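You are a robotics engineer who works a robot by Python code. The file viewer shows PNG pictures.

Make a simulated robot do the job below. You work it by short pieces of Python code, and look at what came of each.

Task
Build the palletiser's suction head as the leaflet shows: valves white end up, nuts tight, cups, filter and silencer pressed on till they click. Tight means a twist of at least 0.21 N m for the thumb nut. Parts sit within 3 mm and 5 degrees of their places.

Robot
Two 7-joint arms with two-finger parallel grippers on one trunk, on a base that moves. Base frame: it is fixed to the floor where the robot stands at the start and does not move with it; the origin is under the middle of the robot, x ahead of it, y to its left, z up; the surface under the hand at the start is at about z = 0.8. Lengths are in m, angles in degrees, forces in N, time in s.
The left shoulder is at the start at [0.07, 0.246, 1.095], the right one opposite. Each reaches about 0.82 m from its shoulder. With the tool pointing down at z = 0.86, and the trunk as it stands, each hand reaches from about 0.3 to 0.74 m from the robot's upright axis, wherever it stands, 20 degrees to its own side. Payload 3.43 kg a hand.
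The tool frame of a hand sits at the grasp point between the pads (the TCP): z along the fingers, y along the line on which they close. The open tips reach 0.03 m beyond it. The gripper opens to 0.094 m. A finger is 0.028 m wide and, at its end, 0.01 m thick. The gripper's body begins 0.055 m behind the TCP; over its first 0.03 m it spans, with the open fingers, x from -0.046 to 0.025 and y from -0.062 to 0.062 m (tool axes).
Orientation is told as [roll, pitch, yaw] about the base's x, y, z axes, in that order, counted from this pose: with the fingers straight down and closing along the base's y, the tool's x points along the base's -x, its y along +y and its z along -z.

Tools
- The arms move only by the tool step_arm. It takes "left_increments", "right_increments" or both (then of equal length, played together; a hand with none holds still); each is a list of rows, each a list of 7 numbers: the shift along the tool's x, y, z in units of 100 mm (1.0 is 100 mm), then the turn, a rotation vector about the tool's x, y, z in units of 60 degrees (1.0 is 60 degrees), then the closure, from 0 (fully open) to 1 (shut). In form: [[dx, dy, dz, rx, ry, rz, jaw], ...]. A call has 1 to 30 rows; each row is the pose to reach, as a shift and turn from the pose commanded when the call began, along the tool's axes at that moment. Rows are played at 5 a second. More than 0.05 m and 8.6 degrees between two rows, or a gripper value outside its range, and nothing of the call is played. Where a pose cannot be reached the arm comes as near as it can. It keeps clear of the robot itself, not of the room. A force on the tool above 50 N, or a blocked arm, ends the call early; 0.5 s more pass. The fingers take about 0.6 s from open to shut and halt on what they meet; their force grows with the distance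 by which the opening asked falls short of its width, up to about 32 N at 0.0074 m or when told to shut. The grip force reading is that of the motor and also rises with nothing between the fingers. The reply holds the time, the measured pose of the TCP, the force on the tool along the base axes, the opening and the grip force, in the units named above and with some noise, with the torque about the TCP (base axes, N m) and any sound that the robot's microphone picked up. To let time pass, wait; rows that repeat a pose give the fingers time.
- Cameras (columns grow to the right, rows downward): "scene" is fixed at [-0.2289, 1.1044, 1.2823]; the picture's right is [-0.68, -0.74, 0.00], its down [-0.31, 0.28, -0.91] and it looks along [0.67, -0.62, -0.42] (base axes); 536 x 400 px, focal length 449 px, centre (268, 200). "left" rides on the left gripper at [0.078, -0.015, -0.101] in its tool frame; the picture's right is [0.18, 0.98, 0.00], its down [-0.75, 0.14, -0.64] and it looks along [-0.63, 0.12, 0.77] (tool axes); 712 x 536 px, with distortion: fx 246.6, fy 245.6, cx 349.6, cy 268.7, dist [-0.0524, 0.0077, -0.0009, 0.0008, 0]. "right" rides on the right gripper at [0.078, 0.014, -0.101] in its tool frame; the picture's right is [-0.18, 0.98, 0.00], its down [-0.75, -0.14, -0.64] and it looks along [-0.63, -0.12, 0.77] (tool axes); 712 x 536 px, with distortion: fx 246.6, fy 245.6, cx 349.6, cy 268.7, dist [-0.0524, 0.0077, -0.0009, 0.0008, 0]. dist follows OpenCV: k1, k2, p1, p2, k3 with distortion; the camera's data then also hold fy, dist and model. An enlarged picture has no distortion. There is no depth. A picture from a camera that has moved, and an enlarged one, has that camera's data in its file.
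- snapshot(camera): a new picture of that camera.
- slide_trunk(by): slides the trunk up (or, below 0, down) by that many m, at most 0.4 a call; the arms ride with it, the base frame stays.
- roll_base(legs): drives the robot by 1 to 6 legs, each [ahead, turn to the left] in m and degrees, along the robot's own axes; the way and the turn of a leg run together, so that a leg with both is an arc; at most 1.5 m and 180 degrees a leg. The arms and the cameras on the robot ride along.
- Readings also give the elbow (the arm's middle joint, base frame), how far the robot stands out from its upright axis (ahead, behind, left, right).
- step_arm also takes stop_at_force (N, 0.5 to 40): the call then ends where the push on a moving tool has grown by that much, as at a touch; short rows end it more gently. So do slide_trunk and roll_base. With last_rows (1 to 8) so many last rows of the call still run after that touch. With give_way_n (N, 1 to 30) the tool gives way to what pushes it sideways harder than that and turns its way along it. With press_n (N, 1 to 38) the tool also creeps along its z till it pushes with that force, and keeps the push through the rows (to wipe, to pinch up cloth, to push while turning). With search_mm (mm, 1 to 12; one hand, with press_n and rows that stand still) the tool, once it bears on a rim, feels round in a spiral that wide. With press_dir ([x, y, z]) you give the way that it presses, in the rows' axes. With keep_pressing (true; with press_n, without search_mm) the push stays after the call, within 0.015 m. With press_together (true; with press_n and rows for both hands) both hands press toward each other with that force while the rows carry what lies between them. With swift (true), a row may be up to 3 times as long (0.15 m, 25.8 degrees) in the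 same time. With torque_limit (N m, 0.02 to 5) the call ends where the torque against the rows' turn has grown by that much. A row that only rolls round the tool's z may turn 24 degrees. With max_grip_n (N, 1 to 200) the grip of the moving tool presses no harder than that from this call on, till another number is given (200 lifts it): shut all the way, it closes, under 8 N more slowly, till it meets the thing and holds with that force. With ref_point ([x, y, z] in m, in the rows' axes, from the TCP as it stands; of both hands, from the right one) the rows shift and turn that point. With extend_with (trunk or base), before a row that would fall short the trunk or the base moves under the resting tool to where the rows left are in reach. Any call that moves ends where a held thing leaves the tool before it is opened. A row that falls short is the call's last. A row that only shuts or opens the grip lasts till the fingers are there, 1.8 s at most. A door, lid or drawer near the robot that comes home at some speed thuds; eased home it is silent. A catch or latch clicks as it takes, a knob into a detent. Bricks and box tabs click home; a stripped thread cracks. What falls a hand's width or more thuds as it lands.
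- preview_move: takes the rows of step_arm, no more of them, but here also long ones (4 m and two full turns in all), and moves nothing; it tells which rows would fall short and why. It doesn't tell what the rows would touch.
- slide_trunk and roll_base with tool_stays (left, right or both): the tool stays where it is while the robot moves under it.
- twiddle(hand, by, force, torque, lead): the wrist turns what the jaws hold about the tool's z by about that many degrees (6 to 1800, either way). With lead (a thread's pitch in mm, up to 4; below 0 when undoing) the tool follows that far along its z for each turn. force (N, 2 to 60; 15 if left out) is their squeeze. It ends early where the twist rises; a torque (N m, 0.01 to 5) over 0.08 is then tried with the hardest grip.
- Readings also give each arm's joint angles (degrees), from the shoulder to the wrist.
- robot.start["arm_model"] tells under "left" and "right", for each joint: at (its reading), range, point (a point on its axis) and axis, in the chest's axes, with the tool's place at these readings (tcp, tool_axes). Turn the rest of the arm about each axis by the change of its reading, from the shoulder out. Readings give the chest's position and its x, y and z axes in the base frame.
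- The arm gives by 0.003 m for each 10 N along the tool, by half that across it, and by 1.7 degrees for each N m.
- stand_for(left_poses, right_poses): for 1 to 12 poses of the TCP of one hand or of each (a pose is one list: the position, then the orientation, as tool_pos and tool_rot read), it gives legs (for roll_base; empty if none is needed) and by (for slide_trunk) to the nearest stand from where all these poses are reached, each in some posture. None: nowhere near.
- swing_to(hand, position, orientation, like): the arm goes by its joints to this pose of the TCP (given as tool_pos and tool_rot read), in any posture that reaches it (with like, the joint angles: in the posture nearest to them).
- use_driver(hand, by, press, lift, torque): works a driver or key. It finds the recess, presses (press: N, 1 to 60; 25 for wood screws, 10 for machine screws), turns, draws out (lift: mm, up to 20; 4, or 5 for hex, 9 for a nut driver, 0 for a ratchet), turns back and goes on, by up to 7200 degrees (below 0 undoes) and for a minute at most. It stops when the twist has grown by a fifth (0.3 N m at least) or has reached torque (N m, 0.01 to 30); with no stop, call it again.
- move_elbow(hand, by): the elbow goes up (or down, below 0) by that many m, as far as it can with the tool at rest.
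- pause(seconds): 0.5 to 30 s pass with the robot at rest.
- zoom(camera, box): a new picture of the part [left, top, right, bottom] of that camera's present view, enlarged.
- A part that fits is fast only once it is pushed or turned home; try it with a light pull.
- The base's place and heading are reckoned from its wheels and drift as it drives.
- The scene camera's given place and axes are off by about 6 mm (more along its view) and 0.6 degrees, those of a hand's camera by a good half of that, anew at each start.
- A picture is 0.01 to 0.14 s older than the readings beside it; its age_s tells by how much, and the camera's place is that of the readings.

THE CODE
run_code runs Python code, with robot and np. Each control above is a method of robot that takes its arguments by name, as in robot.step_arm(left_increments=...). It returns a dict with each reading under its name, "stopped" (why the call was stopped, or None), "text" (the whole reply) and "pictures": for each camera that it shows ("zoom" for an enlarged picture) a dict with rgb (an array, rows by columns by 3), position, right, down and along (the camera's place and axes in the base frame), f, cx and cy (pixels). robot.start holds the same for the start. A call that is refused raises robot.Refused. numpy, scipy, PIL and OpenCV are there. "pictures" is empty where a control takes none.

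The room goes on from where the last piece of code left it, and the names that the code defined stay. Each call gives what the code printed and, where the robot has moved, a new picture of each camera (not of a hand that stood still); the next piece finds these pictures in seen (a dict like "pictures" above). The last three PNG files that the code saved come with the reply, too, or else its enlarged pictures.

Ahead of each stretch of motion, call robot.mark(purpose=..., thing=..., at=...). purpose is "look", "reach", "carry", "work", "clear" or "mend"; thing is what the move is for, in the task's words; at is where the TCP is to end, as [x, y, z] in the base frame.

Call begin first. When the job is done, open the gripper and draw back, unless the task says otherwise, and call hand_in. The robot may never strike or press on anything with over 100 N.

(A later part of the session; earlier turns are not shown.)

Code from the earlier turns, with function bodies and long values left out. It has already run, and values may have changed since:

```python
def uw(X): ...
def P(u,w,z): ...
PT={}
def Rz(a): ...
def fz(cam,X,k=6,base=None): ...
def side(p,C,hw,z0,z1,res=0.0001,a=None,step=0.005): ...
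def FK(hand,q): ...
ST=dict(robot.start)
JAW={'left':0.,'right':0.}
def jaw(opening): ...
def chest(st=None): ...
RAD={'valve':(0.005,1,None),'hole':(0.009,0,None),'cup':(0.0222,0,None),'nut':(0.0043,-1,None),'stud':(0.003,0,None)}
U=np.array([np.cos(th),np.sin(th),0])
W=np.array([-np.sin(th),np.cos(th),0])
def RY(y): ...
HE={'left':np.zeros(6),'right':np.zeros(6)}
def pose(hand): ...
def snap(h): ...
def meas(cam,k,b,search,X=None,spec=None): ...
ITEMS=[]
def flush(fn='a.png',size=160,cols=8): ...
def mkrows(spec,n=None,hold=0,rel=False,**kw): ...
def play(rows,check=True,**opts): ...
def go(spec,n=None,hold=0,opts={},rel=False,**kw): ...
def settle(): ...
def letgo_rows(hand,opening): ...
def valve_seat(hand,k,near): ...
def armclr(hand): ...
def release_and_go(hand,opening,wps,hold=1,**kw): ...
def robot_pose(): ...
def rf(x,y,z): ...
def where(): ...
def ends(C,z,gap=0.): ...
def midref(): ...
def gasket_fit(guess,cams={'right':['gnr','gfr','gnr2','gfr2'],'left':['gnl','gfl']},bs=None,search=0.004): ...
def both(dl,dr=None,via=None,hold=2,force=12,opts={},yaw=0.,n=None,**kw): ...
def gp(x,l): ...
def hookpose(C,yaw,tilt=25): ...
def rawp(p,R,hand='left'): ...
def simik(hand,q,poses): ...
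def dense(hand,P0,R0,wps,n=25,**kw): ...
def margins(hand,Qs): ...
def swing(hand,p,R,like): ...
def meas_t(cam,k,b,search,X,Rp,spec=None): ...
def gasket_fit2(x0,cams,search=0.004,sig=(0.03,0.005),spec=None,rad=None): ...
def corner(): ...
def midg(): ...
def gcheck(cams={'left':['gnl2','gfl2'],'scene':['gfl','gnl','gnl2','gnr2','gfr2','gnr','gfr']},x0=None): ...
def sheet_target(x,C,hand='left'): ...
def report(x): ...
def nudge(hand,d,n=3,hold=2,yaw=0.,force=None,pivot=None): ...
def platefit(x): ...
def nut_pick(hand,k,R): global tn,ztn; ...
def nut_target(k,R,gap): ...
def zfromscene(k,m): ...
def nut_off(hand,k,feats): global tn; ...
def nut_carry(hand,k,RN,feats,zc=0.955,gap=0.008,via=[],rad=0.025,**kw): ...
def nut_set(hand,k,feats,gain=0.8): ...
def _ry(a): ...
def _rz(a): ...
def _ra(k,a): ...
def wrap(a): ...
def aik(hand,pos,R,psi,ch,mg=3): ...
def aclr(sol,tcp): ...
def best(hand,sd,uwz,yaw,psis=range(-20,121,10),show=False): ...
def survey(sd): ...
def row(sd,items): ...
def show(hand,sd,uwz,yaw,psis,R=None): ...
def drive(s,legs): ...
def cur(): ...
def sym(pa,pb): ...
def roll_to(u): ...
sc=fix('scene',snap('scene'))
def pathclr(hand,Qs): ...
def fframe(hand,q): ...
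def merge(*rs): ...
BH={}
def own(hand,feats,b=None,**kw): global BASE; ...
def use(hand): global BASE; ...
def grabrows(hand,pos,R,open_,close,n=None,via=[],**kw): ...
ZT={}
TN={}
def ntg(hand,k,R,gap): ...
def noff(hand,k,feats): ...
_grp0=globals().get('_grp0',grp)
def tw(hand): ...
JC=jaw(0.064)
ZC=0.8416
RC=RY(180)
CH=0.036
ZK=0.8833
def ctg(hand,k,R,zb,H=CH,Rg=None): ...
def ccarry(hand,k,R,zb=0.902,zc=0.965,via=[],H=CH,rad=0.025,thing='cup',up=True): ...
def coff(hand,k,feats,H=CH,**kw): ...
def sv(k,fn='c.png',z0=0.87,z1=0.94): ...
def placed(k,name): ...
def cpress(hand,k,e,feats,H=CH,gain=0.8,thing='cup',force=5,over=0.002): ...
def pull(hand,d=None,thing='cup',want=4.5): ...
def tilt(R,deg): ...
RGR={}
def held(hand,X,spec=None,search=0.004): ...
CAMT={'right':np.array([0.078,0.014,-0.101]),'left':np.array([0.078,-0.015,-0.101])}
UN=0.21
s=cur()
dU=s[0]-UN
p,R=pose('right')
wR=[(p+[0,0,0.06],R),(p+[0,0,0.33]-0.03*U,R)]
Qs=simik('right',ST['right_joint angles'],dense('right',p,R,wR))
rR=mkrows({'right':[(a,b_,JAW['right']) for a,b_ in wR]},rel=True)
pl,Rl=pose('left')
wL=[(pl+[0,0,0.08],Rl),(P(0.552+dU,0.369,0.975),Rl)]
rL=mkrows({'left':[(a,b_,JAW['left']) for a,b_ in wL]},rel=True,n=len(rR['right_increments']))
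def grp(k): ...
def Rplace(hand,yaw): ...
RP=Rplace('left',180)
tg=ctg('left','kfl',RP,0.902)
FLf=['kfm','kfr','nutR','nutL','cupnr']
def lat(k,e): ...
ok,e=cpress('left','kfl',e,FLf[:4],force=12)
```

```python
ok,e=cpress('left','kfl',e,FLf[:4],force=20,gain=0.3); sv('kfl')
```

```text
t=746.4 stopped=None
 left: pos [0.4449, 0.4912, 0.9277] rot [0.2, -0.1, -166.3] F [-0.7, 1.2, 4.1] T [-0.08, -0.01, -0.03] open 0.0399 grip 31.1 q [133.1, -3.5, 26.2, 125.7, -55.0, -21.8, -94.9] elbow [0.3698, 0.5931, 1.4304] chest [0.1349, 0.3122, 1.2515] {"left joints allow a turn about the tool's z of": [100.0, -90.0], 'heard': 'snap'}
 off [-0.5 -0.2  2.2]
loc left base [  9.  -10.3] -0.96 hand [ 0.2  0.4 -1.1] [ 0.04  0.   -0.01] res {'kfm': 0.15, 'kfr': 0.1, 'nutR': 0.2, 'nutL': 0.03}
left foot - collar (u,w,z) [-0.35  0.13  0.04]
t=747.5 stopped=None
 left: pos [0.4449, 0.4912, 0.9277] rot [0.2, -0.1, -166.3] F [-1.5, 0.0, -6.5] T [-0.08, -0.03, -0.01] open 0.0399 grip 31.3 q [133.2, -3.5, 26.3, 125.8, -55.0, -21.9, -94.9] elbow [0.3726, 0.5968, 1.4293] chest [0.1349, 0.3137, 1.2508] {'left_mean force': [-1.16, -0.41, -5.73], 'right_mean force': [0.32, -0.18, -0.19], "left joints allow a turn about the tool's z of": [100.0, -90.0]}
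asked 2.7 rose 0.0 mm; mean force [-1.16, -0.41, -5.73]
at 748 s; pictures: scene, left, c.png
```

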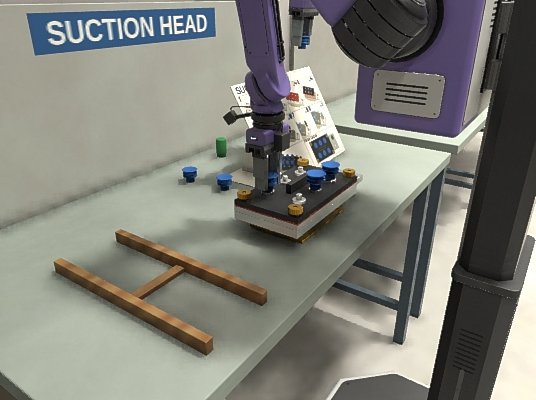

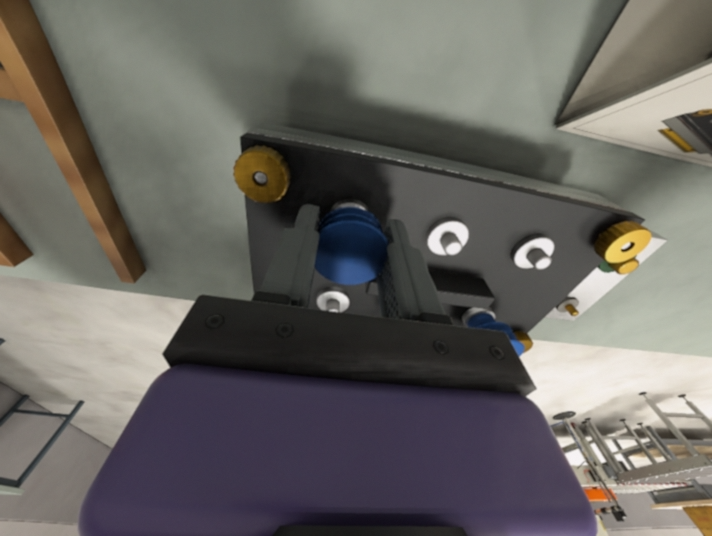

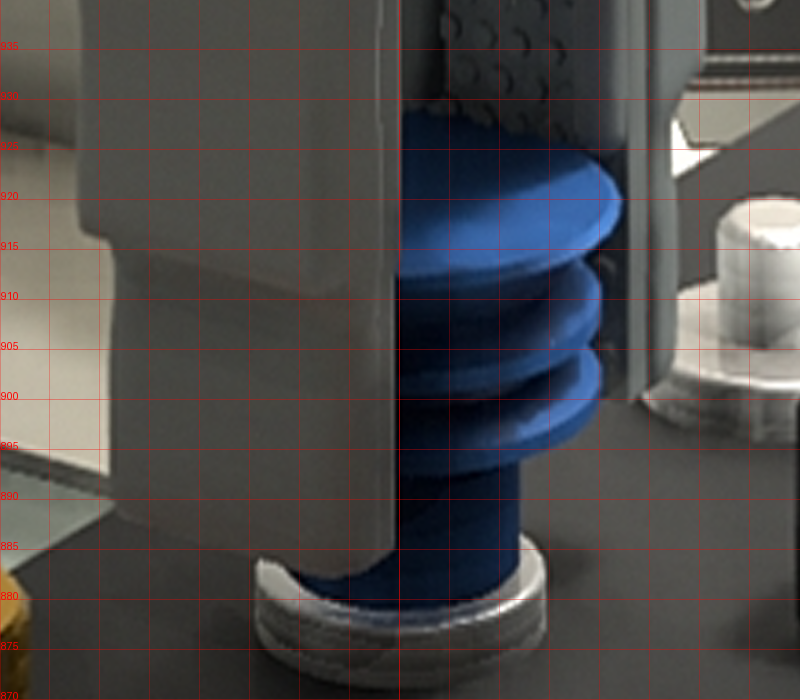

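```python
placed('kfl','cupfl'); PT['cupfl'][2]=0.9198
cC=PT['cupC']; RCc=tilt(RY(270),-15); gC=cC-[0,0,0.012]-RCc[:,2]*0.0196; hC=gC-RCc[:,2]*0.048; print(uw(RCc[:,2]).round(3),uw(gC),uw(hC))
use('left'); pl,Rl=pose('left'); wL=[(np.array([pl[0],pl[1],0.975]),Rl),(P(0.70,0.35,0.975),tilt(RY(255),-12)),(gC-RCc[:,2]*0.09,RCc),(hC,RCc)]
Qs=simik('left',ST['left_joint angles'],dense('left',pl,Rl,wL+[(gC,RCc)],rad=0.025,n=40)); margins('left',Qs); pathclr('left',Qs)
BH['right']=BH['left'].copy(); use('right'); HE['right'][:]=0; p,R=pose('right')
for yaw in (0,20):
    RP=Rplace('right',yaw); tg=ctg('right','kfr',RP,0.902); wR=[(P(0.64,0.02,1.14),R),(np.array([tg[0],tg[1],0.99]),RP),(tg,RP),(tg-[0,0,0.02],RP)]
    Qs=simik('right',ST['right_joint angles'],dense('right',p,R,wR,rad=0.03,n=40)); margins('right',Qs); pathclr('right',Qs)
s=cur(); SD=(s[0],s[1],s[2],ST['chest position'][2]-1.094); show('right',SD,(0.549,0.229,0.93),0,(10,25,40,55),R=Rplace('right',0))
```

```text
[-0.    -0.259 -0.966] [0.7607 0.2715 0.8409] [0.7607 0.2839 0.8873]
  end [ 96.  -9.  25.  61.  -5. -40. -56.] psi 26 margins [ 31.  14. 116.  16. 109. 122.  75.] min|q6| 22.0
  arm-axis clearance to leaflet: min 0.11 end 0.11
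  end [145. -31.  29. 122.  15. -10.  32.] psi -6 margins [  0.  -8. 114.  13. 148.  94. 138.] min|q6| 10.0
  arm-axis clearance to leaflet: min 0.247 end 0.247
  end [143. -28.  29. 123.   5.  -9.  18.] psi -2 margins [  0.  -5. 115.  13. 156.  94. 151.] min|q6| 9.0
  arm-axis clearance to leaflet: min 0.246 end 0.246
right (0.549, 0.229, 0.93) yaw 0
   psi 10 clr 0.249 elbow [0.48 0.13 1.43] [[138.0, -18.0, 32.0, 123.0, 121.0, 17.0, -96.0], [138.0, -18.0, 32.0, 123.0, -50.0, -17.0, 92.0]]
   psi 25 clr 0.249 elbow [0.51 0.07 1.42] [[130.0, -6.0, 36.0, 123.0, 96.0, 30.0, -85.0], [130.0, -6.0, 36.0, 123.0, -69.0, -30.0, 110.0]]
   psi 40 clr 0.249 elbow [0.54 0.02 1.38] [[121.0, 5.0, 41.0, 123.0, 80.0, 45.0, -86.0], [121.0, 5.0, 41.0, 123.0, -76.0, -45.0, 117.0]]
   psi 55 clr 0.249 elbow [ 0.55 -0.03  1.34] [[111.0, 15.0, 49.0, 123.0, 68.0, 59.0, -91.0], [111.0, 15.0, 49.0, 123.0, -80.0, -59.0, 121.0]]
at 748 s; pictures: none, as the robot has not moved
```

```python
use('left'); JAW['left']=jaw(0.052)
rL=mkrows({'left':[(wL[0][0],wL[0][1],jaw(0.052))]+[(a,b_,JC) for a,b_ in wL[1:]]},rel=True,hold=1,rad=0.025); rL['left_increments']=letgo_rows('left',0.052)+rL['left_increments']
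use('right'); p,R=pose('right'); rR=mkrows({'right':[(P(0.63,-0.03,1.13),R,JAW['right'])]},rel=True,n=len(rL['left_increments']))
robot.mark(purpose='reach',thing='cup beside the leaflet',at=[float(x) for x in gC])
r=play(merge(rL,rR))
RP=Rplace('right',0); tg=ctg('right','kfr',RP,0.902); top=np.array([tg[0],tg[1],1.01])
sols=aik('right',*rawp(top,RP,'right'),45,chest()); q1=[s_[0] for s_ in sols if s_[0][5]<0 and s_[0][0]>0][0]; print(q1.round(0))
c,Q=chest(); q0=np.array(ST['right_joint angles']); pth=[]
for s in np.linspace(0,1,9):
    t,R_,pts=FK('right',q0+(q1-q0)*s); pth.append(uw(Q@t+c)); print(round(s,2),uw(Q@t+c).round(3),'tool z',(Q@R_)[:,2].round(2))
assert min(x[2] for x in pth)>0.985 and max(x[0] for x in pth)<0.655
robot.mark(purpose='carry',thing='cup',at=[float(x) for x in ctg('right','kfr',RP,ZK)])
r=swing('right',top,RP,q1); settle()
ITEMS.clear(); FRf=['kfm','gn','wn','nutR','nutNR','cupnr','cupnm','cupfl']; e=coff('right','kfr',FRf+['kfr'],free=True,search=0.007); flush()
```

```text
t=752.7 stopped=None
 left: pos [0.6711, 0.4597, 0.8896] rot [0.0, -15.1, -76.1] F [-0.5, 0.1, 0.3] T [0.02, 0.0, -0.02] open 0.0638 grip 0.1 q [105.1, -5.2, 26.0, 69.1, -4.9, -41.0, -55.6] elbow [0.4279, 0.6022, 1.3001]
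 right: pos [0.6181, 0.1257, 1.1311] rot [-0.1, -4.9, 14.0] F [0.1, 0.8, -0.6] T [0.04, -0.01, 0.01] open 0.0413 grip 28.2 q [169.6, -2.7, -10.6, 124.0, 20.5, -48.3, -2.7] elbow [0.3386, 0.122, 1.5292] chest [0.1346, 0.3137, 1.2507] {"left joints allow a turn about the tool's z of": [150.0, -140.0], "right joints allow a turn about the tool's z of": [70.0, -170.0]}
[129.  15.  50. 128. -62. -56. 111.]
0.0 [ 0.63  -0.015  1.132] tool z [ 0.09  0.02 -1.  ]
0.12 [0.612 0.013 1.096] tool z [-0.03 -0.06 -1.  ]
0.25 [0.595 0.039 1.066] tool z [-0.1  -0.14 -0.99]
0.38 [0.579 0.066 1.043] tool z [-0.12 -0.2  -0.97]
0.5 [0.567 0.094 1.025] tool z [-0.11 -0.24 -0.97]
0.62 [0.557 0.125 1.012] tool z [-0.07 -0.23 -0.97]
0.75 [0.55  0.16  1.004] tool z [-0.02 -0.19 -0.98]
0.88 [0.545 0.199 1.003] tool z [ 0.03 -0.1  -0.99]
1.0 [0.542 0.241 1.01 ] tool z [ 0.08  0.02 -1.  ]
t=755.5 stopped=None
 right: pos [0.4749, 0.3557, 1.0105] rot [-0.3, -4.8, 13.8] F [-0.5, -0.1, 0.0] T [-0.01, 0.01, 0.03] open 0.0408 grip 28.8 q [128.7, 14.8, 50.4, 127.5, -61.6, -57.1, 111.5] elbow [0.5011, 0.097, 1.4155] chest [0.1347, 0.3137, 1.2503] 
loc right base [  5.2 -10.2] -1.01 hand [-0.   0.  -1.3] [ 0.    0.01 -0.  ] res {'kfm': 0.11, 'gn': 0.04, 'wn': 0.13, 'nutR': 0.22, 'nutNR': 0.08, 'cupnr': 0.1, 'cupnm': 0.1, 'cupfl': 0.08, 'kfr': 0.15}
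right foot - collar (u,w,z) [-4.62  0.77 83.69]
at 756 s; pictures: scene, right, left, a.png
```

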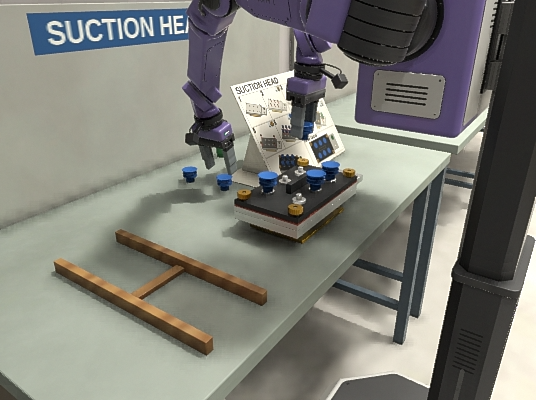

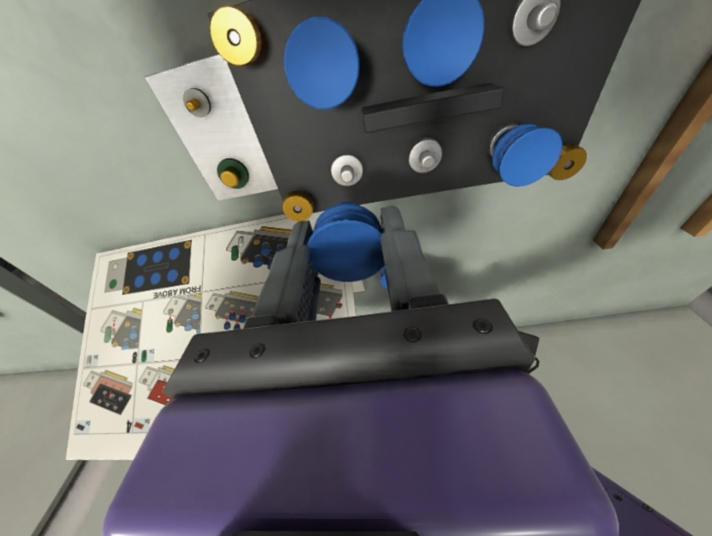

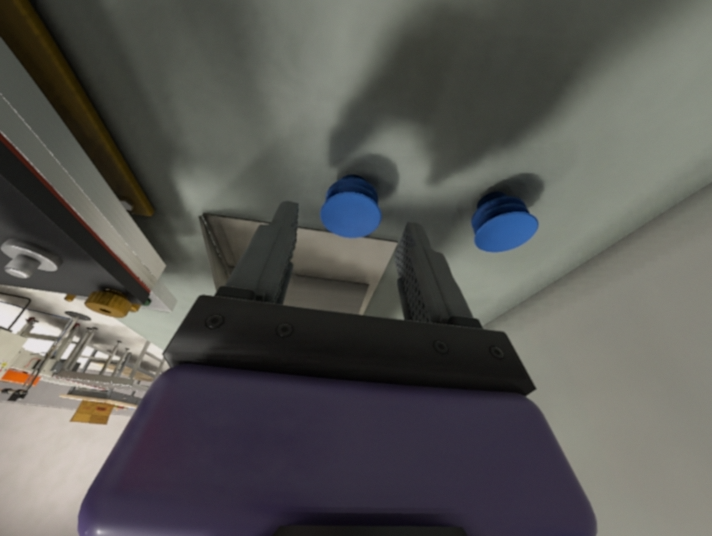

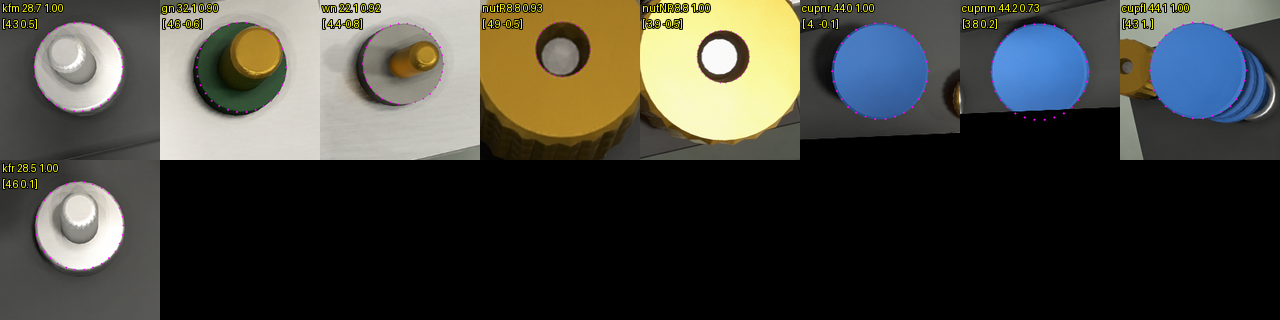

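```python
ITEMS.clear(); HE['left'][:]=0; own('left',['cupC','cupB'],free=True); print(uw(pose('left')[0]-hC)*1000)
rL=grabrows('left',gC,RCc,0.062,0.032,n=6,acc=0.008)
use('right'); rR=mkrows({'right':[(tg+[0,0,0.02],RP,JAW['right']),(tg,RP,JAW['right'])]},rel=True,n=7,acc=0.008)
robot.mark(purpose='reach',thing='cup beside the leaflet',at=[float(x) for x in gC])
r=play(merge(rL,rR))
def held2(hand,X,D=0.044,spec=None):
    held(hand,X,spec); 
held('left',cC)
e=coff('right','kfr',FRf); lat('kfr',e); flush(); sv('kfr',z1=0.95)
z,zf=fz('scene',cC); side(zf,cC,0.04,0.79,0.86,0.0001).save('b.png')
```

```text
loc left base [ 5.4 -7.8] -0.83 hand [-0.   0.  -1.1] [-0.    0.02  0.  ] res {'cupC': 0.14, 'cupB': 0.21}
[-0.8853  3.2246  1.2604]
t=758.7 stopped=None
 left: pos [0.6764, 0.4436, 0.8426] rot [0.2, -14.7, -76.7] F [0.7, 0.1, 1.4] T [0.06, 0.01, -0.02] open 0.0399 grip 31.4 q [95.9, -9.3, 24.8, 58.9, -5.6, -41.2, -55.8] elbow [0.4341, 0.5801, 1.2525]
 right: pos [0.4805, 0.3551, 0.9442] rot [-0.3, -4.8, 13.8] F [0.5, -0.6, -0.7] T [-0.03, 0.03, 0.02] open 0.0408 grip 28.6 q [120.6, 9.0, 44.3, 123.4, -74.3, -50.0, 116.0] elbow [0.523, 0.1291, 1.3765] chest [0.1346, 0.3136, 1.2507] {'left_mean force': [-0.24, 0.07, 0.07], 'right_mean force': [0.0, -0.01, -0.36], "left joints allow a turn about the tool's z of": [140.0, -250.0], "right joints allow a turn about the tool's z of": [80.0, -290.0]}
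left in hand [-1.82 -0.28  8.29] dia 44.3 0.7 moved [0.2 0.2 0. ]
loc right base [  4.7 -10.3] -1.01 hand [-0.3 -0.  -0.1] [-0.    0.01  0.  ] res {'kfm': 0.05, 'gn': 0.05, 'wn': 0.13, 'nutNR': 0.02, 'cupnr': 0.07, 'cupnm': 0.03, 'cupfl': 0.08}
right foot - collar (u,w,z) [ 0.04 -0.72 18.52]
expected sideways offset in the scene view 0.33
at 759 s; pictures: scene, right, left, a.png, c.png, b.png
```

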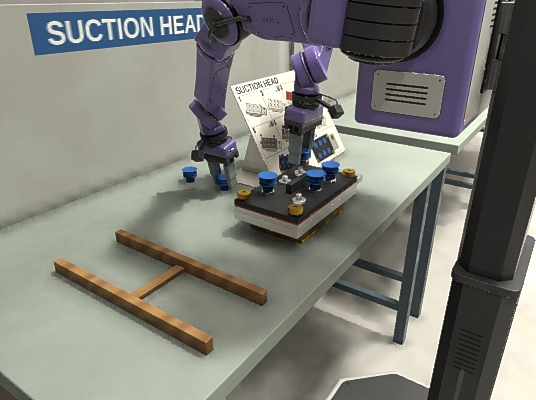

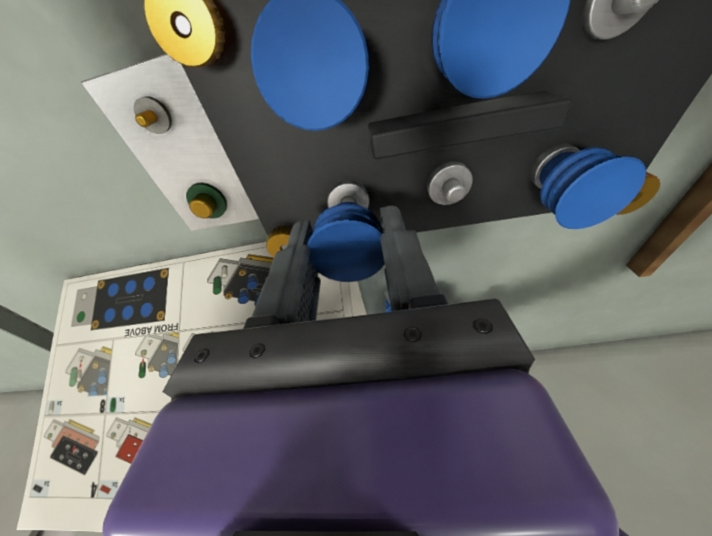

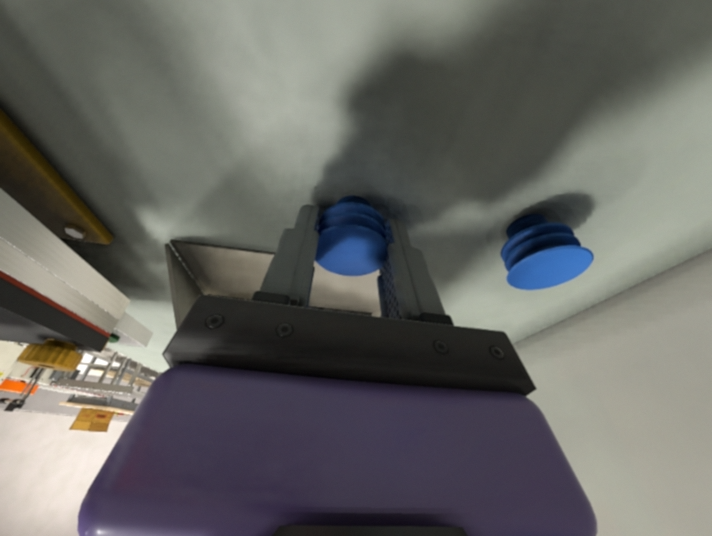

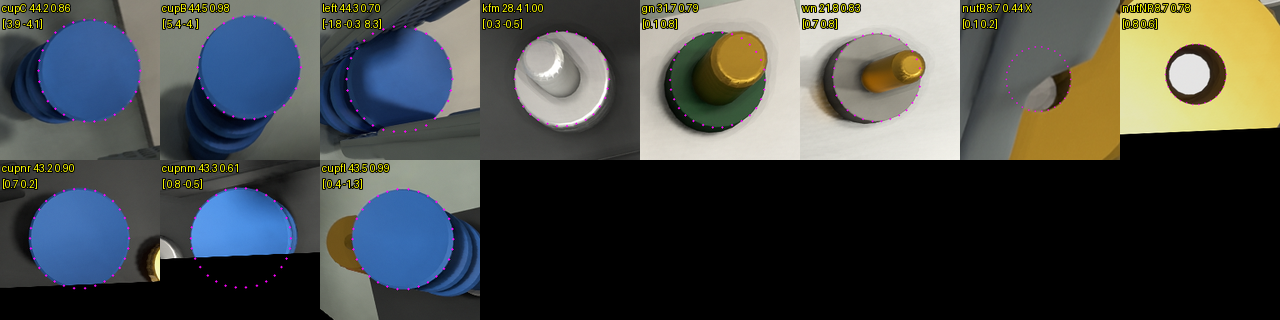

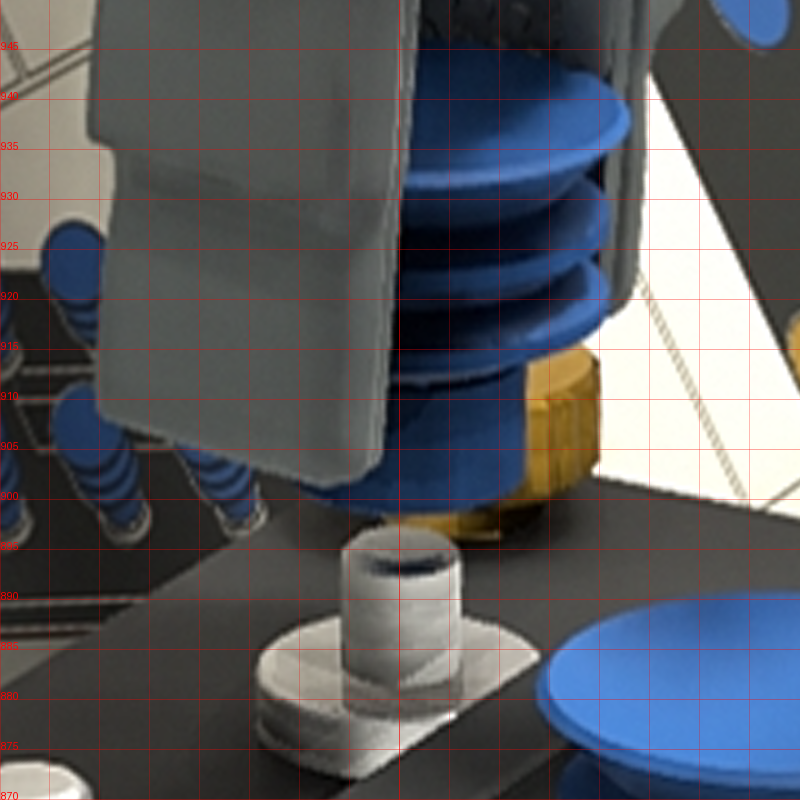

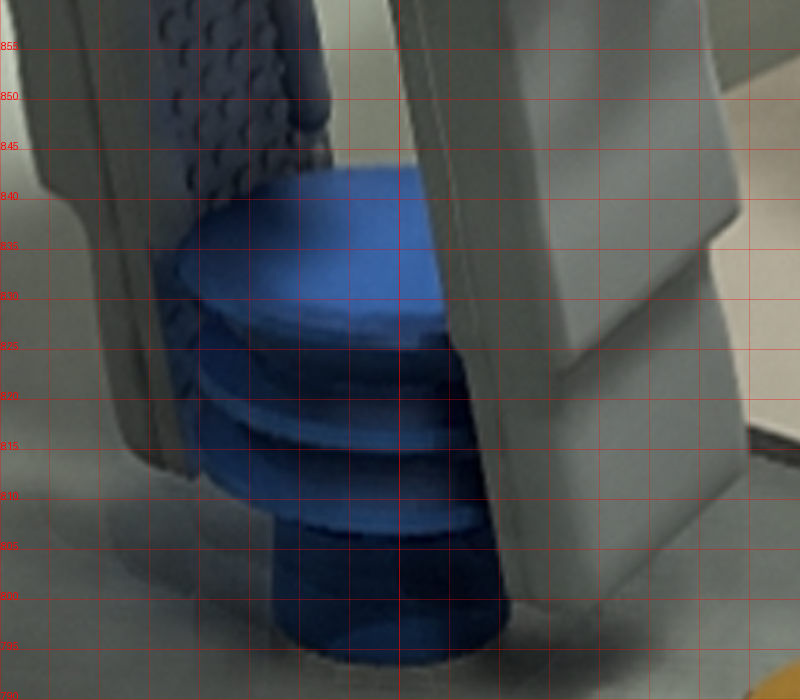

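```python
del PT['cupC']; TN['left']=CAMT['left']+(TN['left']-CAMT['left'])*44.0/44.3; print(TN['left']*1000)
FRf=['kfm','gn','wn','nutNR','cupnr','cupfl']
ok,e=cpress('right','kfr',e,FRf,force=20,gain=0.6); sv('kfr')
```

```text
[-1.2785 -0.3771  7.5488]
t=760.8 stopped=None
 right: pos [0.4813, 0.3551, 0.9267] rot [-0.4, -4.5, 13.9] F [-0.3, -3.0, 4.6] T [-0.34, 0.04, 0.02] open 0.0408 grip 28.3 q [117.7, 7.6, 43.2, 121.5, -76.8, -49.3, 116.9] elbow [0.5272, 0.1395, 1.3672] chest [0.1345, 0.3136, 1.2504] {"right joints allow a turn about the tool's z of": [70.0, -290.0], 'heard': 'snap'}
 off [ 0.9 -0.4  3. ]
loc right base [ 4.2 -9.6] -1.04 hand [-0.4  0.1 -1. ] [-0.06 -0.01 -0.  ] res {'kfm': 0.04, 'gn': 0.16, 'wn': 0.1, 'nutNR': 0.09, 'cupnr': 0.15, 'cupfl': 0.21}
right foot - collar (u,w,z) [ 0.42 -0.07  0.13]
t=761.8 stopped=None
 right: pos [0.4813, 0.3551, 0.9268] rot [-0.3, -4.6, 13.9] F [1.9, -1.3, -6.6] T [-0.21, 0.01, 0.05] open 0.0409 grip 27.9 q [117.9, 7.5, 43.2, 121.7, -77.0, -49.1, 117.2] elbow [0.5255, 0.1416, 1.366] chest [0.1353, 0.3135, 1.2503] {'left_mean force': [-0.02, -0.03, -0.07], 'right_mean force': [1.85, -0.74, -3.78], "right joints allow a turn about the tool's z of": [70.0, -290.0]}
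asked 2.8 rose 0.1 mm; mean force [1.85, -0.74, -3.78]
at 762 s; pictures: scene, right, c.png
```

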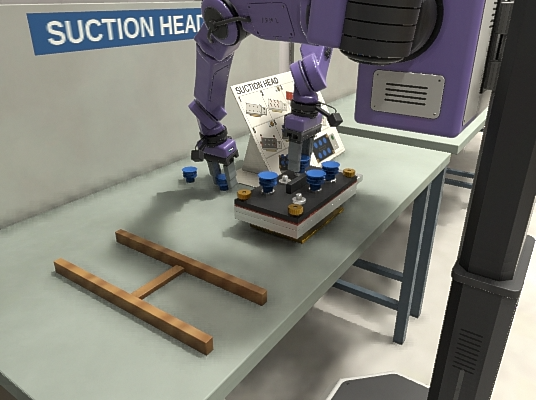

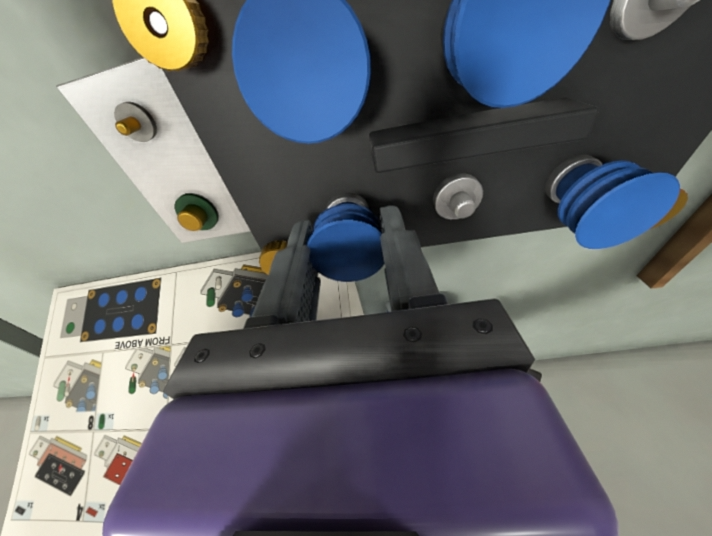

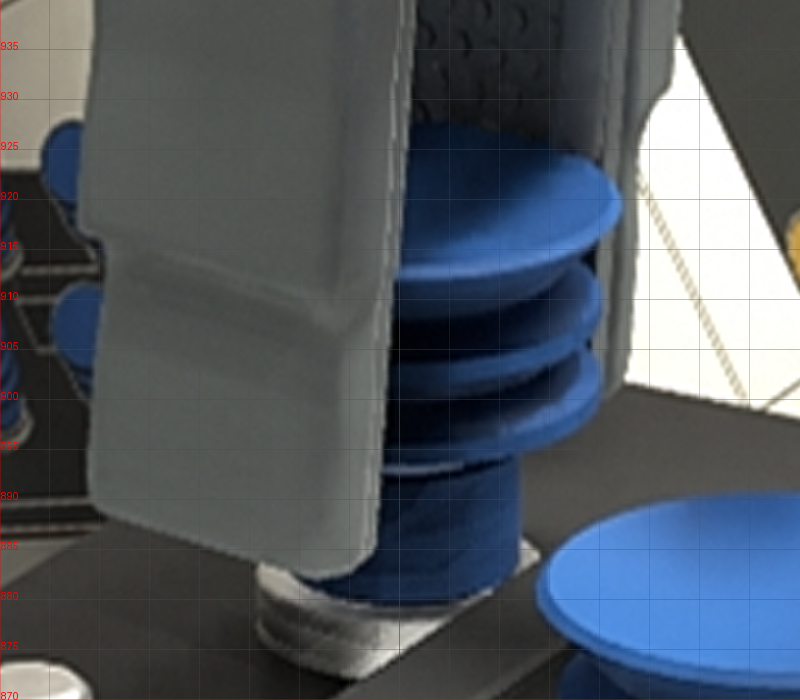

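```python
placed('kfr','cupfr'); PT['cupfr'][2]=0.9198
use('right'); s=cur(); p,R=pose('right'); hi=P(0.925-(0.368-s[0]),0.06,1.17)
wR=[(p-R[:,2]*0.05,R),(P(0.59,0.15,1.10),RY(0)),(hi,RY(0))]
Qs=simik('right',ST['right_joint angles'],dense('right',p,R,wR,rad=0.03,n=40)); margins('right',Qs); pathclr('right',Qs)
BH['left']=np.array([0.0087,-0.0106,np.radians(-0.95)]); use('left'); pl,Rl=pose('left'); RPl=Rplace('left',180); tg=ctg('left','kfm',RPl,0.902)
wL=[(pl-Rl[:,2]*0.10,Rl),(P(0.68,0.33,0.985),Rplace('left',225)),(np.array([tg[0],tg[1],0.98]),RPl),(tg,RPl)]
Qs=simik('left',ST['left_joint angles'],dense('left',pl,Rl,wL+[(tg-[0,0,0.02],RPl)],rad=0.025,n=40)); margins('left',Qs); pathclr('left',Qs)
rL=mkrows({'left':[(a,b_,JAW['left']) for a,b_ in wL]},rel=True,hold=2,rad=0.025)
use('right'); j0=JAW['right']; JAW['right']=jaw(0.052); rR=mkrows({'right':[(wR[0][0],R,jaw(0.052))]+[(a,b_,jaw(0.056)) for a,b_ in wR[1:]]},rel=True,rad=0.03); rR['right_increments']=letgo_rows('right',0.052)+rR['right_increments']
print(len(rL['left_increments']),len(rR['right_increments']))
robot.mark(purpose='carry',thing='cup',at=[float(x) for x in ctg('left','kfm',RPl,ZK)])
r=play(merge(rL,rR))
ITEMS.clear(); HE['left'][:]=0; FLm=['cupfl','cupfr','nutL','nutR','knl','cupnr']; e=coff('left','kfm',FLm,free=True,search=0.007); lat('kfm',e); flush(); sv('kfm',z1=0.95)
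```

```text
end [131.  34.  50.  85. -27. -96.  66.] psi 57 margins [32. 31. 97. 16. 87. 68. 55.] min|q6| 49.0
  arm-axis clearance to leaflet: min 0.248 end 0.301
  end [ 118.    2.   40.  108.  -33.  -49. -102.] psi 38 margins [ 45.  14. 104.  32. 131. 108.  70.] min|q6| 41.0
  arm-axis clearance to leaflet: min 0.105 end 0.206
20 15
t=767.0 stopped=None
 left: pos [0.4598, 0.4253, 0.944] rot [0.5, -14.9, -166.0] F [-0.5, 0.3, -0.5] T [0.01, -0.01, 0.01] open 0.0399 grip 31.1 q [120.3, 4.0, 40.6, 110.4, -31.7, -50.9, -101.6] elbow [0.3939, 0.6358, 1.3774]
 right: pos [0.7268, 0.2402, 1.1716] rot [0.4, -0.2, 13.9] F [-0.4, -0.1, -0.4] T [-0.02, 0.0, 0.01] open 0.056 grip 0.0 q [131.0, 34.6, 49.4, 85.7, -26.5, -95.8, 65.2] elbow [0.4932, -0.0006, 1.4014] chest [0.1351, 0.3126, 1.2497] {'left_mean force': [0.05, 0.37, -0.17], 'right_mean force': [0.09, 0.02, 0.55], "left joints allow a turn about the tool's z of": [110.0, -110.0], "right joints allow a turn about the tool's z of": [160.0, -290.0]}
loc left base [  9.8 -10.9] -0.97 hand [ 0.  -0.  -1.5] [ 0.01 -0.03 -0.  ] res {'cupfl': 0.06, 'cupfr': 0.09, 'nutL': 0.23, 'nutR': 0.19, 'knl': 0.41}
left foot - collar (u,w,z) [-2.    1.22 16.26]
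expected sideways offset in the scene view 1.04
at 767 s; pictures: scene, right, left, a.png, c.png
```

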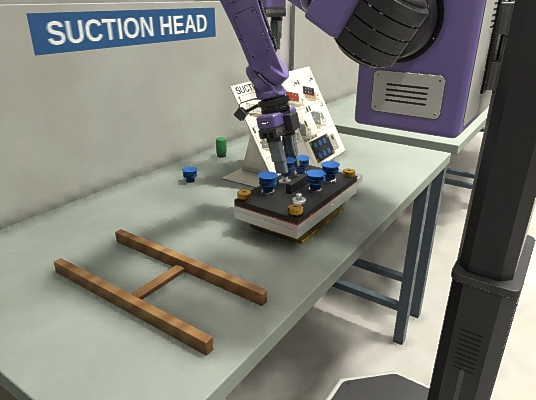

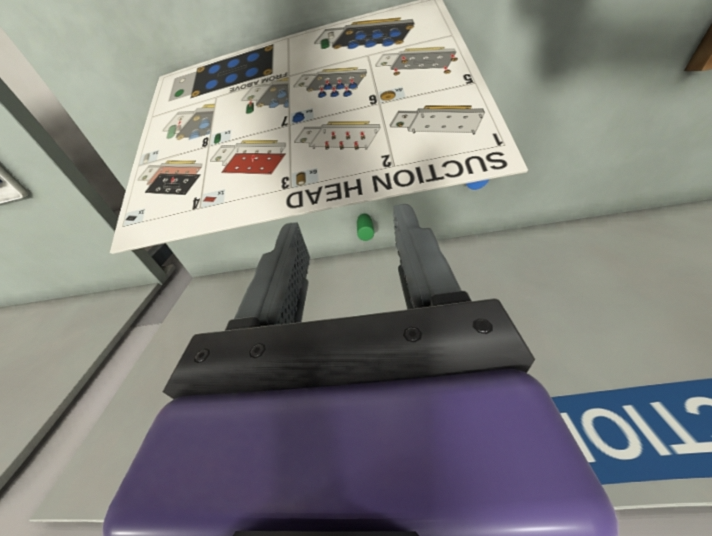

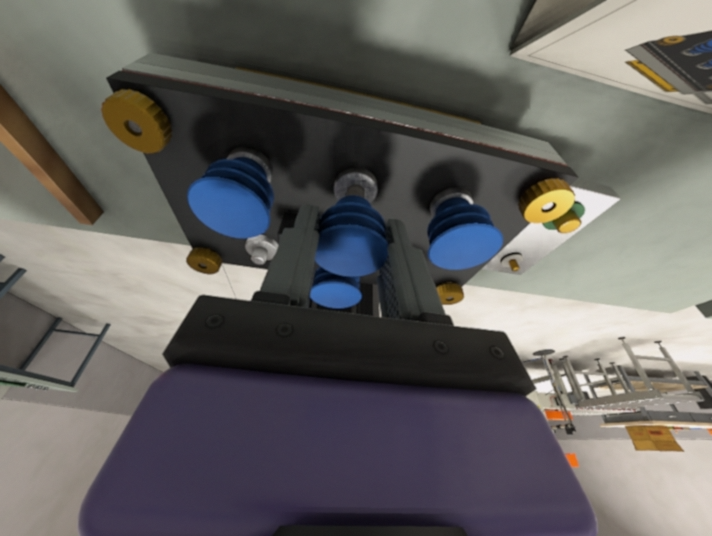

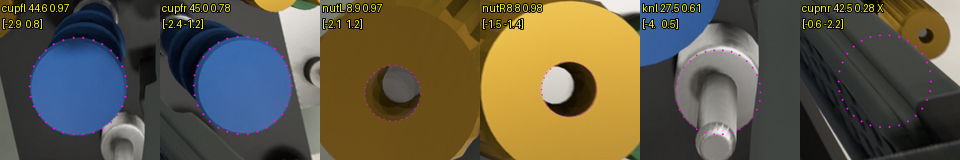

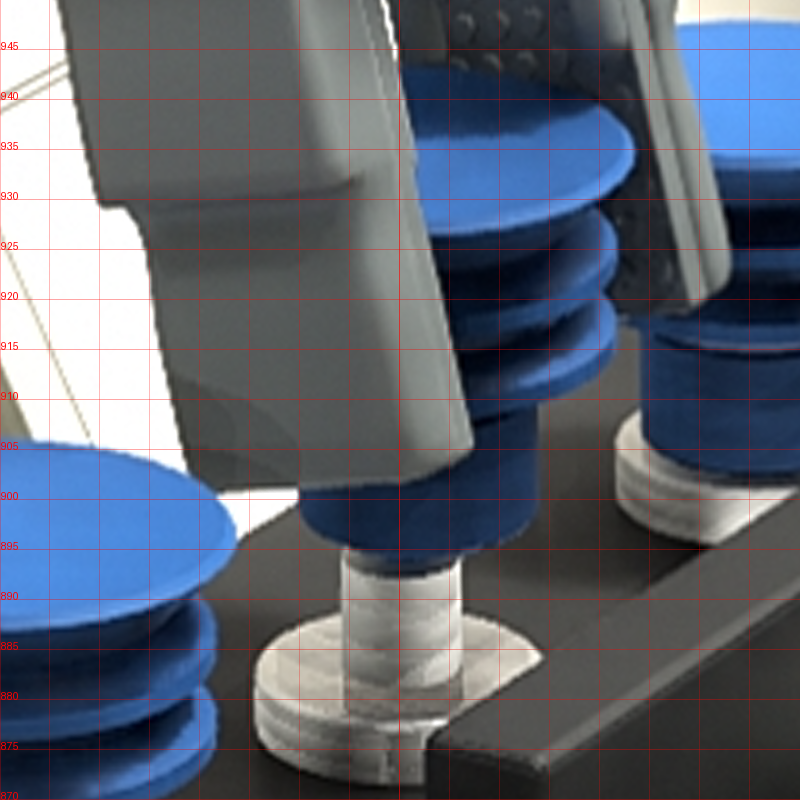

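```python
use('left'); p,R=pose('left'); TN['left']=TN['left']+R.T@(-0.0007*U); e=p+R@TN['left']-[0,0,CH]-PT['kfm']
nudge('left',-e*[0.9,0.9,0]+[0,0,-0.001],n=2,hold=2)
ITEMS.clear(); FLm=['cupfl','cupfr','nutL','nutR']; e=coff('left','kfm',FLm); lat('kfm',e); sv('kfm',z1=0.95)
```

```text
t=768.1 stopped=None
 left: pos [0.4635, 0.4232, 0.9445] rot [0.5, -14.9, -166.0] F [0.5, 0.7, -0.2] T [0.0, 0.02, 0.0] open 0.0399 grip 31.4 q [120.1, 3.9, 40.7, 109.8, -31.5, -51.3, -101.7] elbow [0.3983, 0.6319, 1.376] chest [0.135, 0.3125, 1.2497] {'left_mean force': [-0.14, -0.18, -0.31], 'right_mean force': [0.2, 0.44, 0.18], "left joints allow a turn about the tool's z of": [110.0, -110.0]}
loc left base [  9.2 -10.2] -0.96 hand [-0.6  0.7 -1.5] [ 0.03  0.02 -0.  ] res {'cupfl': 0.15, 'cupfr': 0.11, 'nutL': 0.14, 'nutR': 0.21}
left foot - collar (u,w,z) [-0.54 -0.05 16.71]
expected sideways offset in the scene view 0.48
at 768 s; pictures: scene, c.png
```

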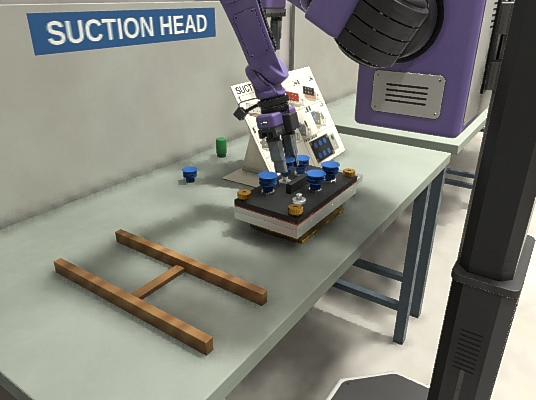

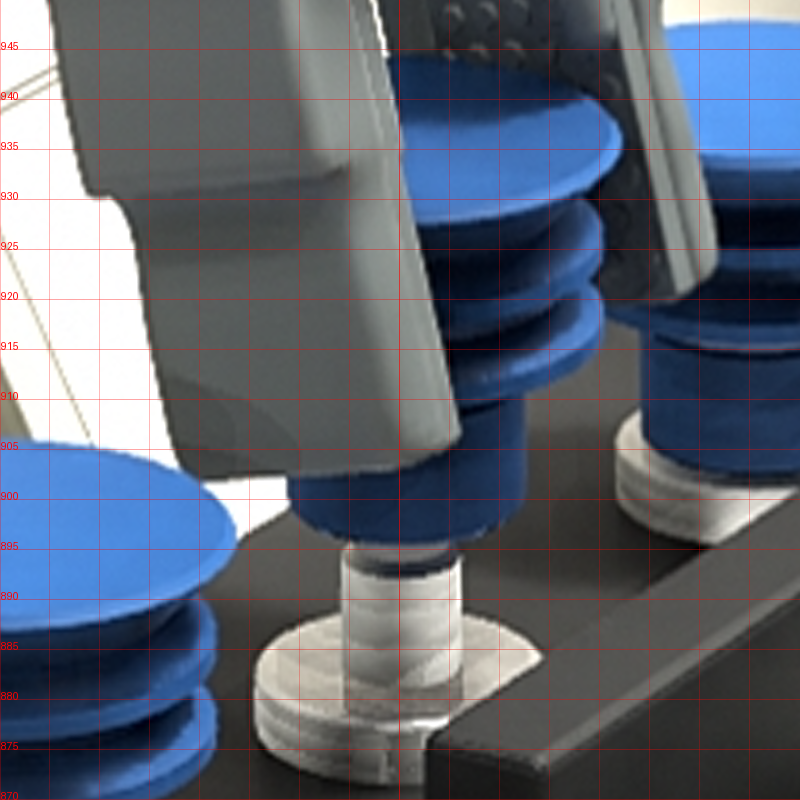

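```python
ok,e=cpress('left','kfm',e,FLm,force=20,gain=0.7); sv('kfm')
```

```text
t=769.9 stopped=None
 left: pos [0.4638, 0.4237, 0.9277] rot [-0.1, -14.8, -165.8] F [0.3, 0.0, 7.0] T [0.09, 0.02, -0.01] open 0.04 grip 31.2 q [118.0, 2.4, 39.5, 108.4, -32.8, -49.8, -101.8] elbow [0.4028, 0.6256, 1.3676] chest [0.1351, 0.3125, 1.2502] {"left joints allow a turn about the tool's z of": [100.0, -110.0], 'heard': 'snap'}
 off [-0.1  0.4  1.9]
loc left base [  8.7 -10. ] -0.95 hand [-0.5  0.2 -1. ] [0.01 0.   0.  ] res {'cupfl': 0.08, 'cupfr': 0.52, 'nutL': 0.14, 'nutR': 0.33}
left foot - collar (u,w,z) [-0.58  0.21  0.4 ]
t=771.0 stopped=None
 left: pos [0.4639, 0.4236, 0.9277] rot [-0.1, -14.9, -165.9] F [-1.6, -3.0, -2.9] T [0.57, 0.08, -0.07] open 0.0401 grip 31.8 q [118.0, 2.5, 39.6, 108.4, -32.7, -49.9, -101.8] elbow [0.4031, 0.6282, 1.3667] chest [0.1356, 0.3128, 1.25] {'left_mean force': [-1.04, -2.81, -2.26], 'right_mean force': [-0.06, -0.08, 0.06], "left joints allow a turn about the tool's z of": [100.0, -110.0]}
asked 3.6 rose 0.0 mm; mean force [-1.04, -2.81, -2.26]
at 771 s; pictures: scene, left, c.png
```

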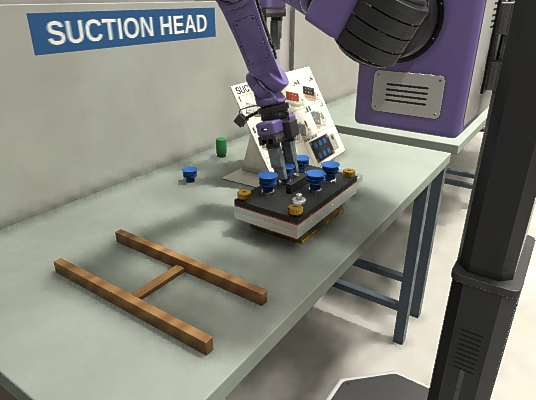

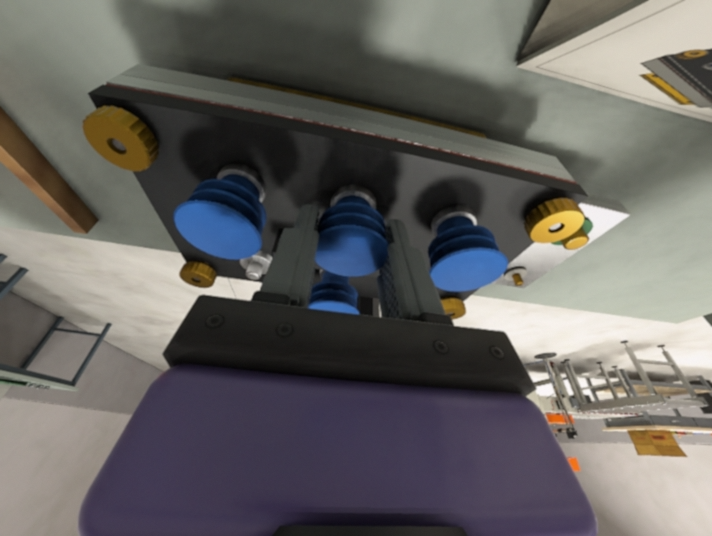

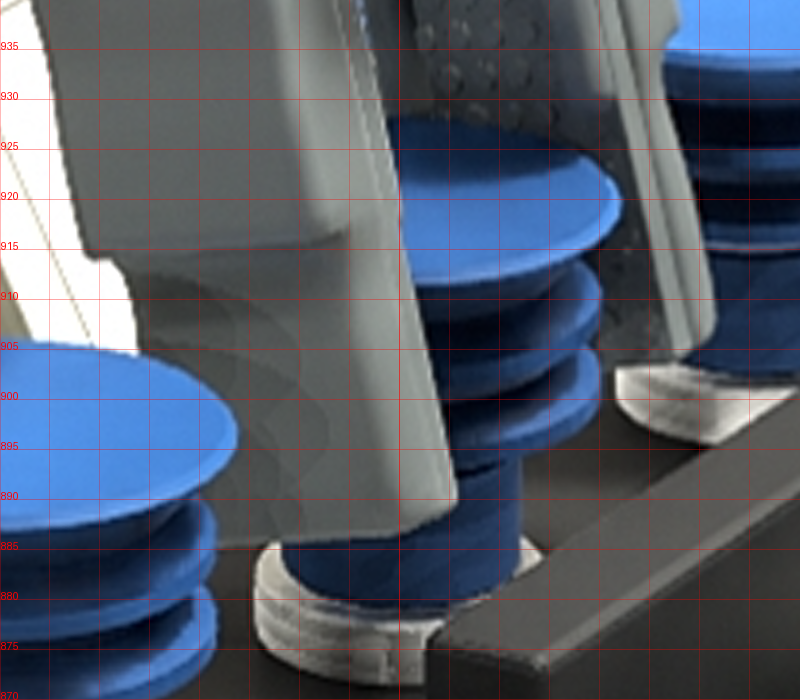

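```python
placed('kfm','cupfm'); PT['cupfm'][2]=0.9198
use('left'); s=cur(); pl,Rl=pose('left')
wL=[(pl-Rl[:,2]*0.055,Rl,jaw(0.05)),(P(0.877-(0.368-s[0]),0.34,0.985),RC,JC)]
margins('left',simik('left',ST['left_joint angles'],dense('left',pl,Rl,[w[:2] for w in wL],rad=0.025)))
robot.mark(purpose='reach',thing='last cup and filter',at=[float(x) for x in P(0.877,0.277,ZC)])
r=release_and_go('left',0.05,wL,hold=0,rad=0.025)
assert pose('right')[0][2]>1.15
sv('_kfm')
r=roll_to(0.368)
ITEMS.clear(); HE['right'][:]=0; HE['left'][:]=0
own('left',['cupB','cupfl','nutL'],search=0.012,free=True); where(); print(uw(pose('left')[0]))
BH['right']=BH['left'].copy(); PT['filter']=P(0.9443,0.0597,0.858); RAD['filter']=(0.0168,0,[-1,1,-0.5])
own('right',['cupB'],search=0.012,free=True); where(); print(uw(pose('right')[0])); m=meas('right','filter',snap('right'),0.006); print(uw(m['c']),m['r'],m['inl']); ITEMS.append(('filter',m['dbg'])); flush()
z,zf=fz('scene',PT['filter']); side(zf,PT['filter'],0.035,0.785,0.875,0.0001).save('b.png')
```

```text
end [ 120.    8.   38.   91.  -35.  -58. -111.] psi 37 margins [ 46.  25. 104.  35. 129. 105.  61.] min|q6| 50.0
t=774.0 stopped=None
 left: pos [0.6157, 0.5025, 0.9875] rot [0.4, -0.2, -166.5] F [0.4, 1.2, 0.1] T [0.01, -0.01, -0.04] open 0.0642 grip 0.2 q [120.3, 8.3, 38.2, 90.6, -34.0, -58.6, -112.3] elbow [0.3867, 0.6543, 1.3756] chest [0.1342, 0.3123, 1.2501] {"left joints allow a turn about the tool's z of": [80.0, -150.0]}
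t=776.3 stopped=None chest [0.2897, 0.3517, 1.25] 
stand [0.3666 0.2695 1.25  ] heading 0.23
loc left base [  6.7 -11.6] -1.0 hand [-0. -0.  0.] [-0.  0. -0.] res {'cupB': 0.0}
stand [0.3642 0.2686 1.25  ] heading 0.18
[0.8753 0.339  0.9874]
loc right base [  4.3 -11.3] -0.96 hand [-0.  0.  0.] [0. 0. 0.] res {'cupB': 0.0}
stand [0.362  0.2693 1.25  ] heading 0.22
[0.9165 0.0579 1.1709]
[0.9432 0.0617 0.858 ] 0.01671990669662074 0.9555555555555556
at 777 s; pictures: scene, right, left, c.png, a.png, b.png
```

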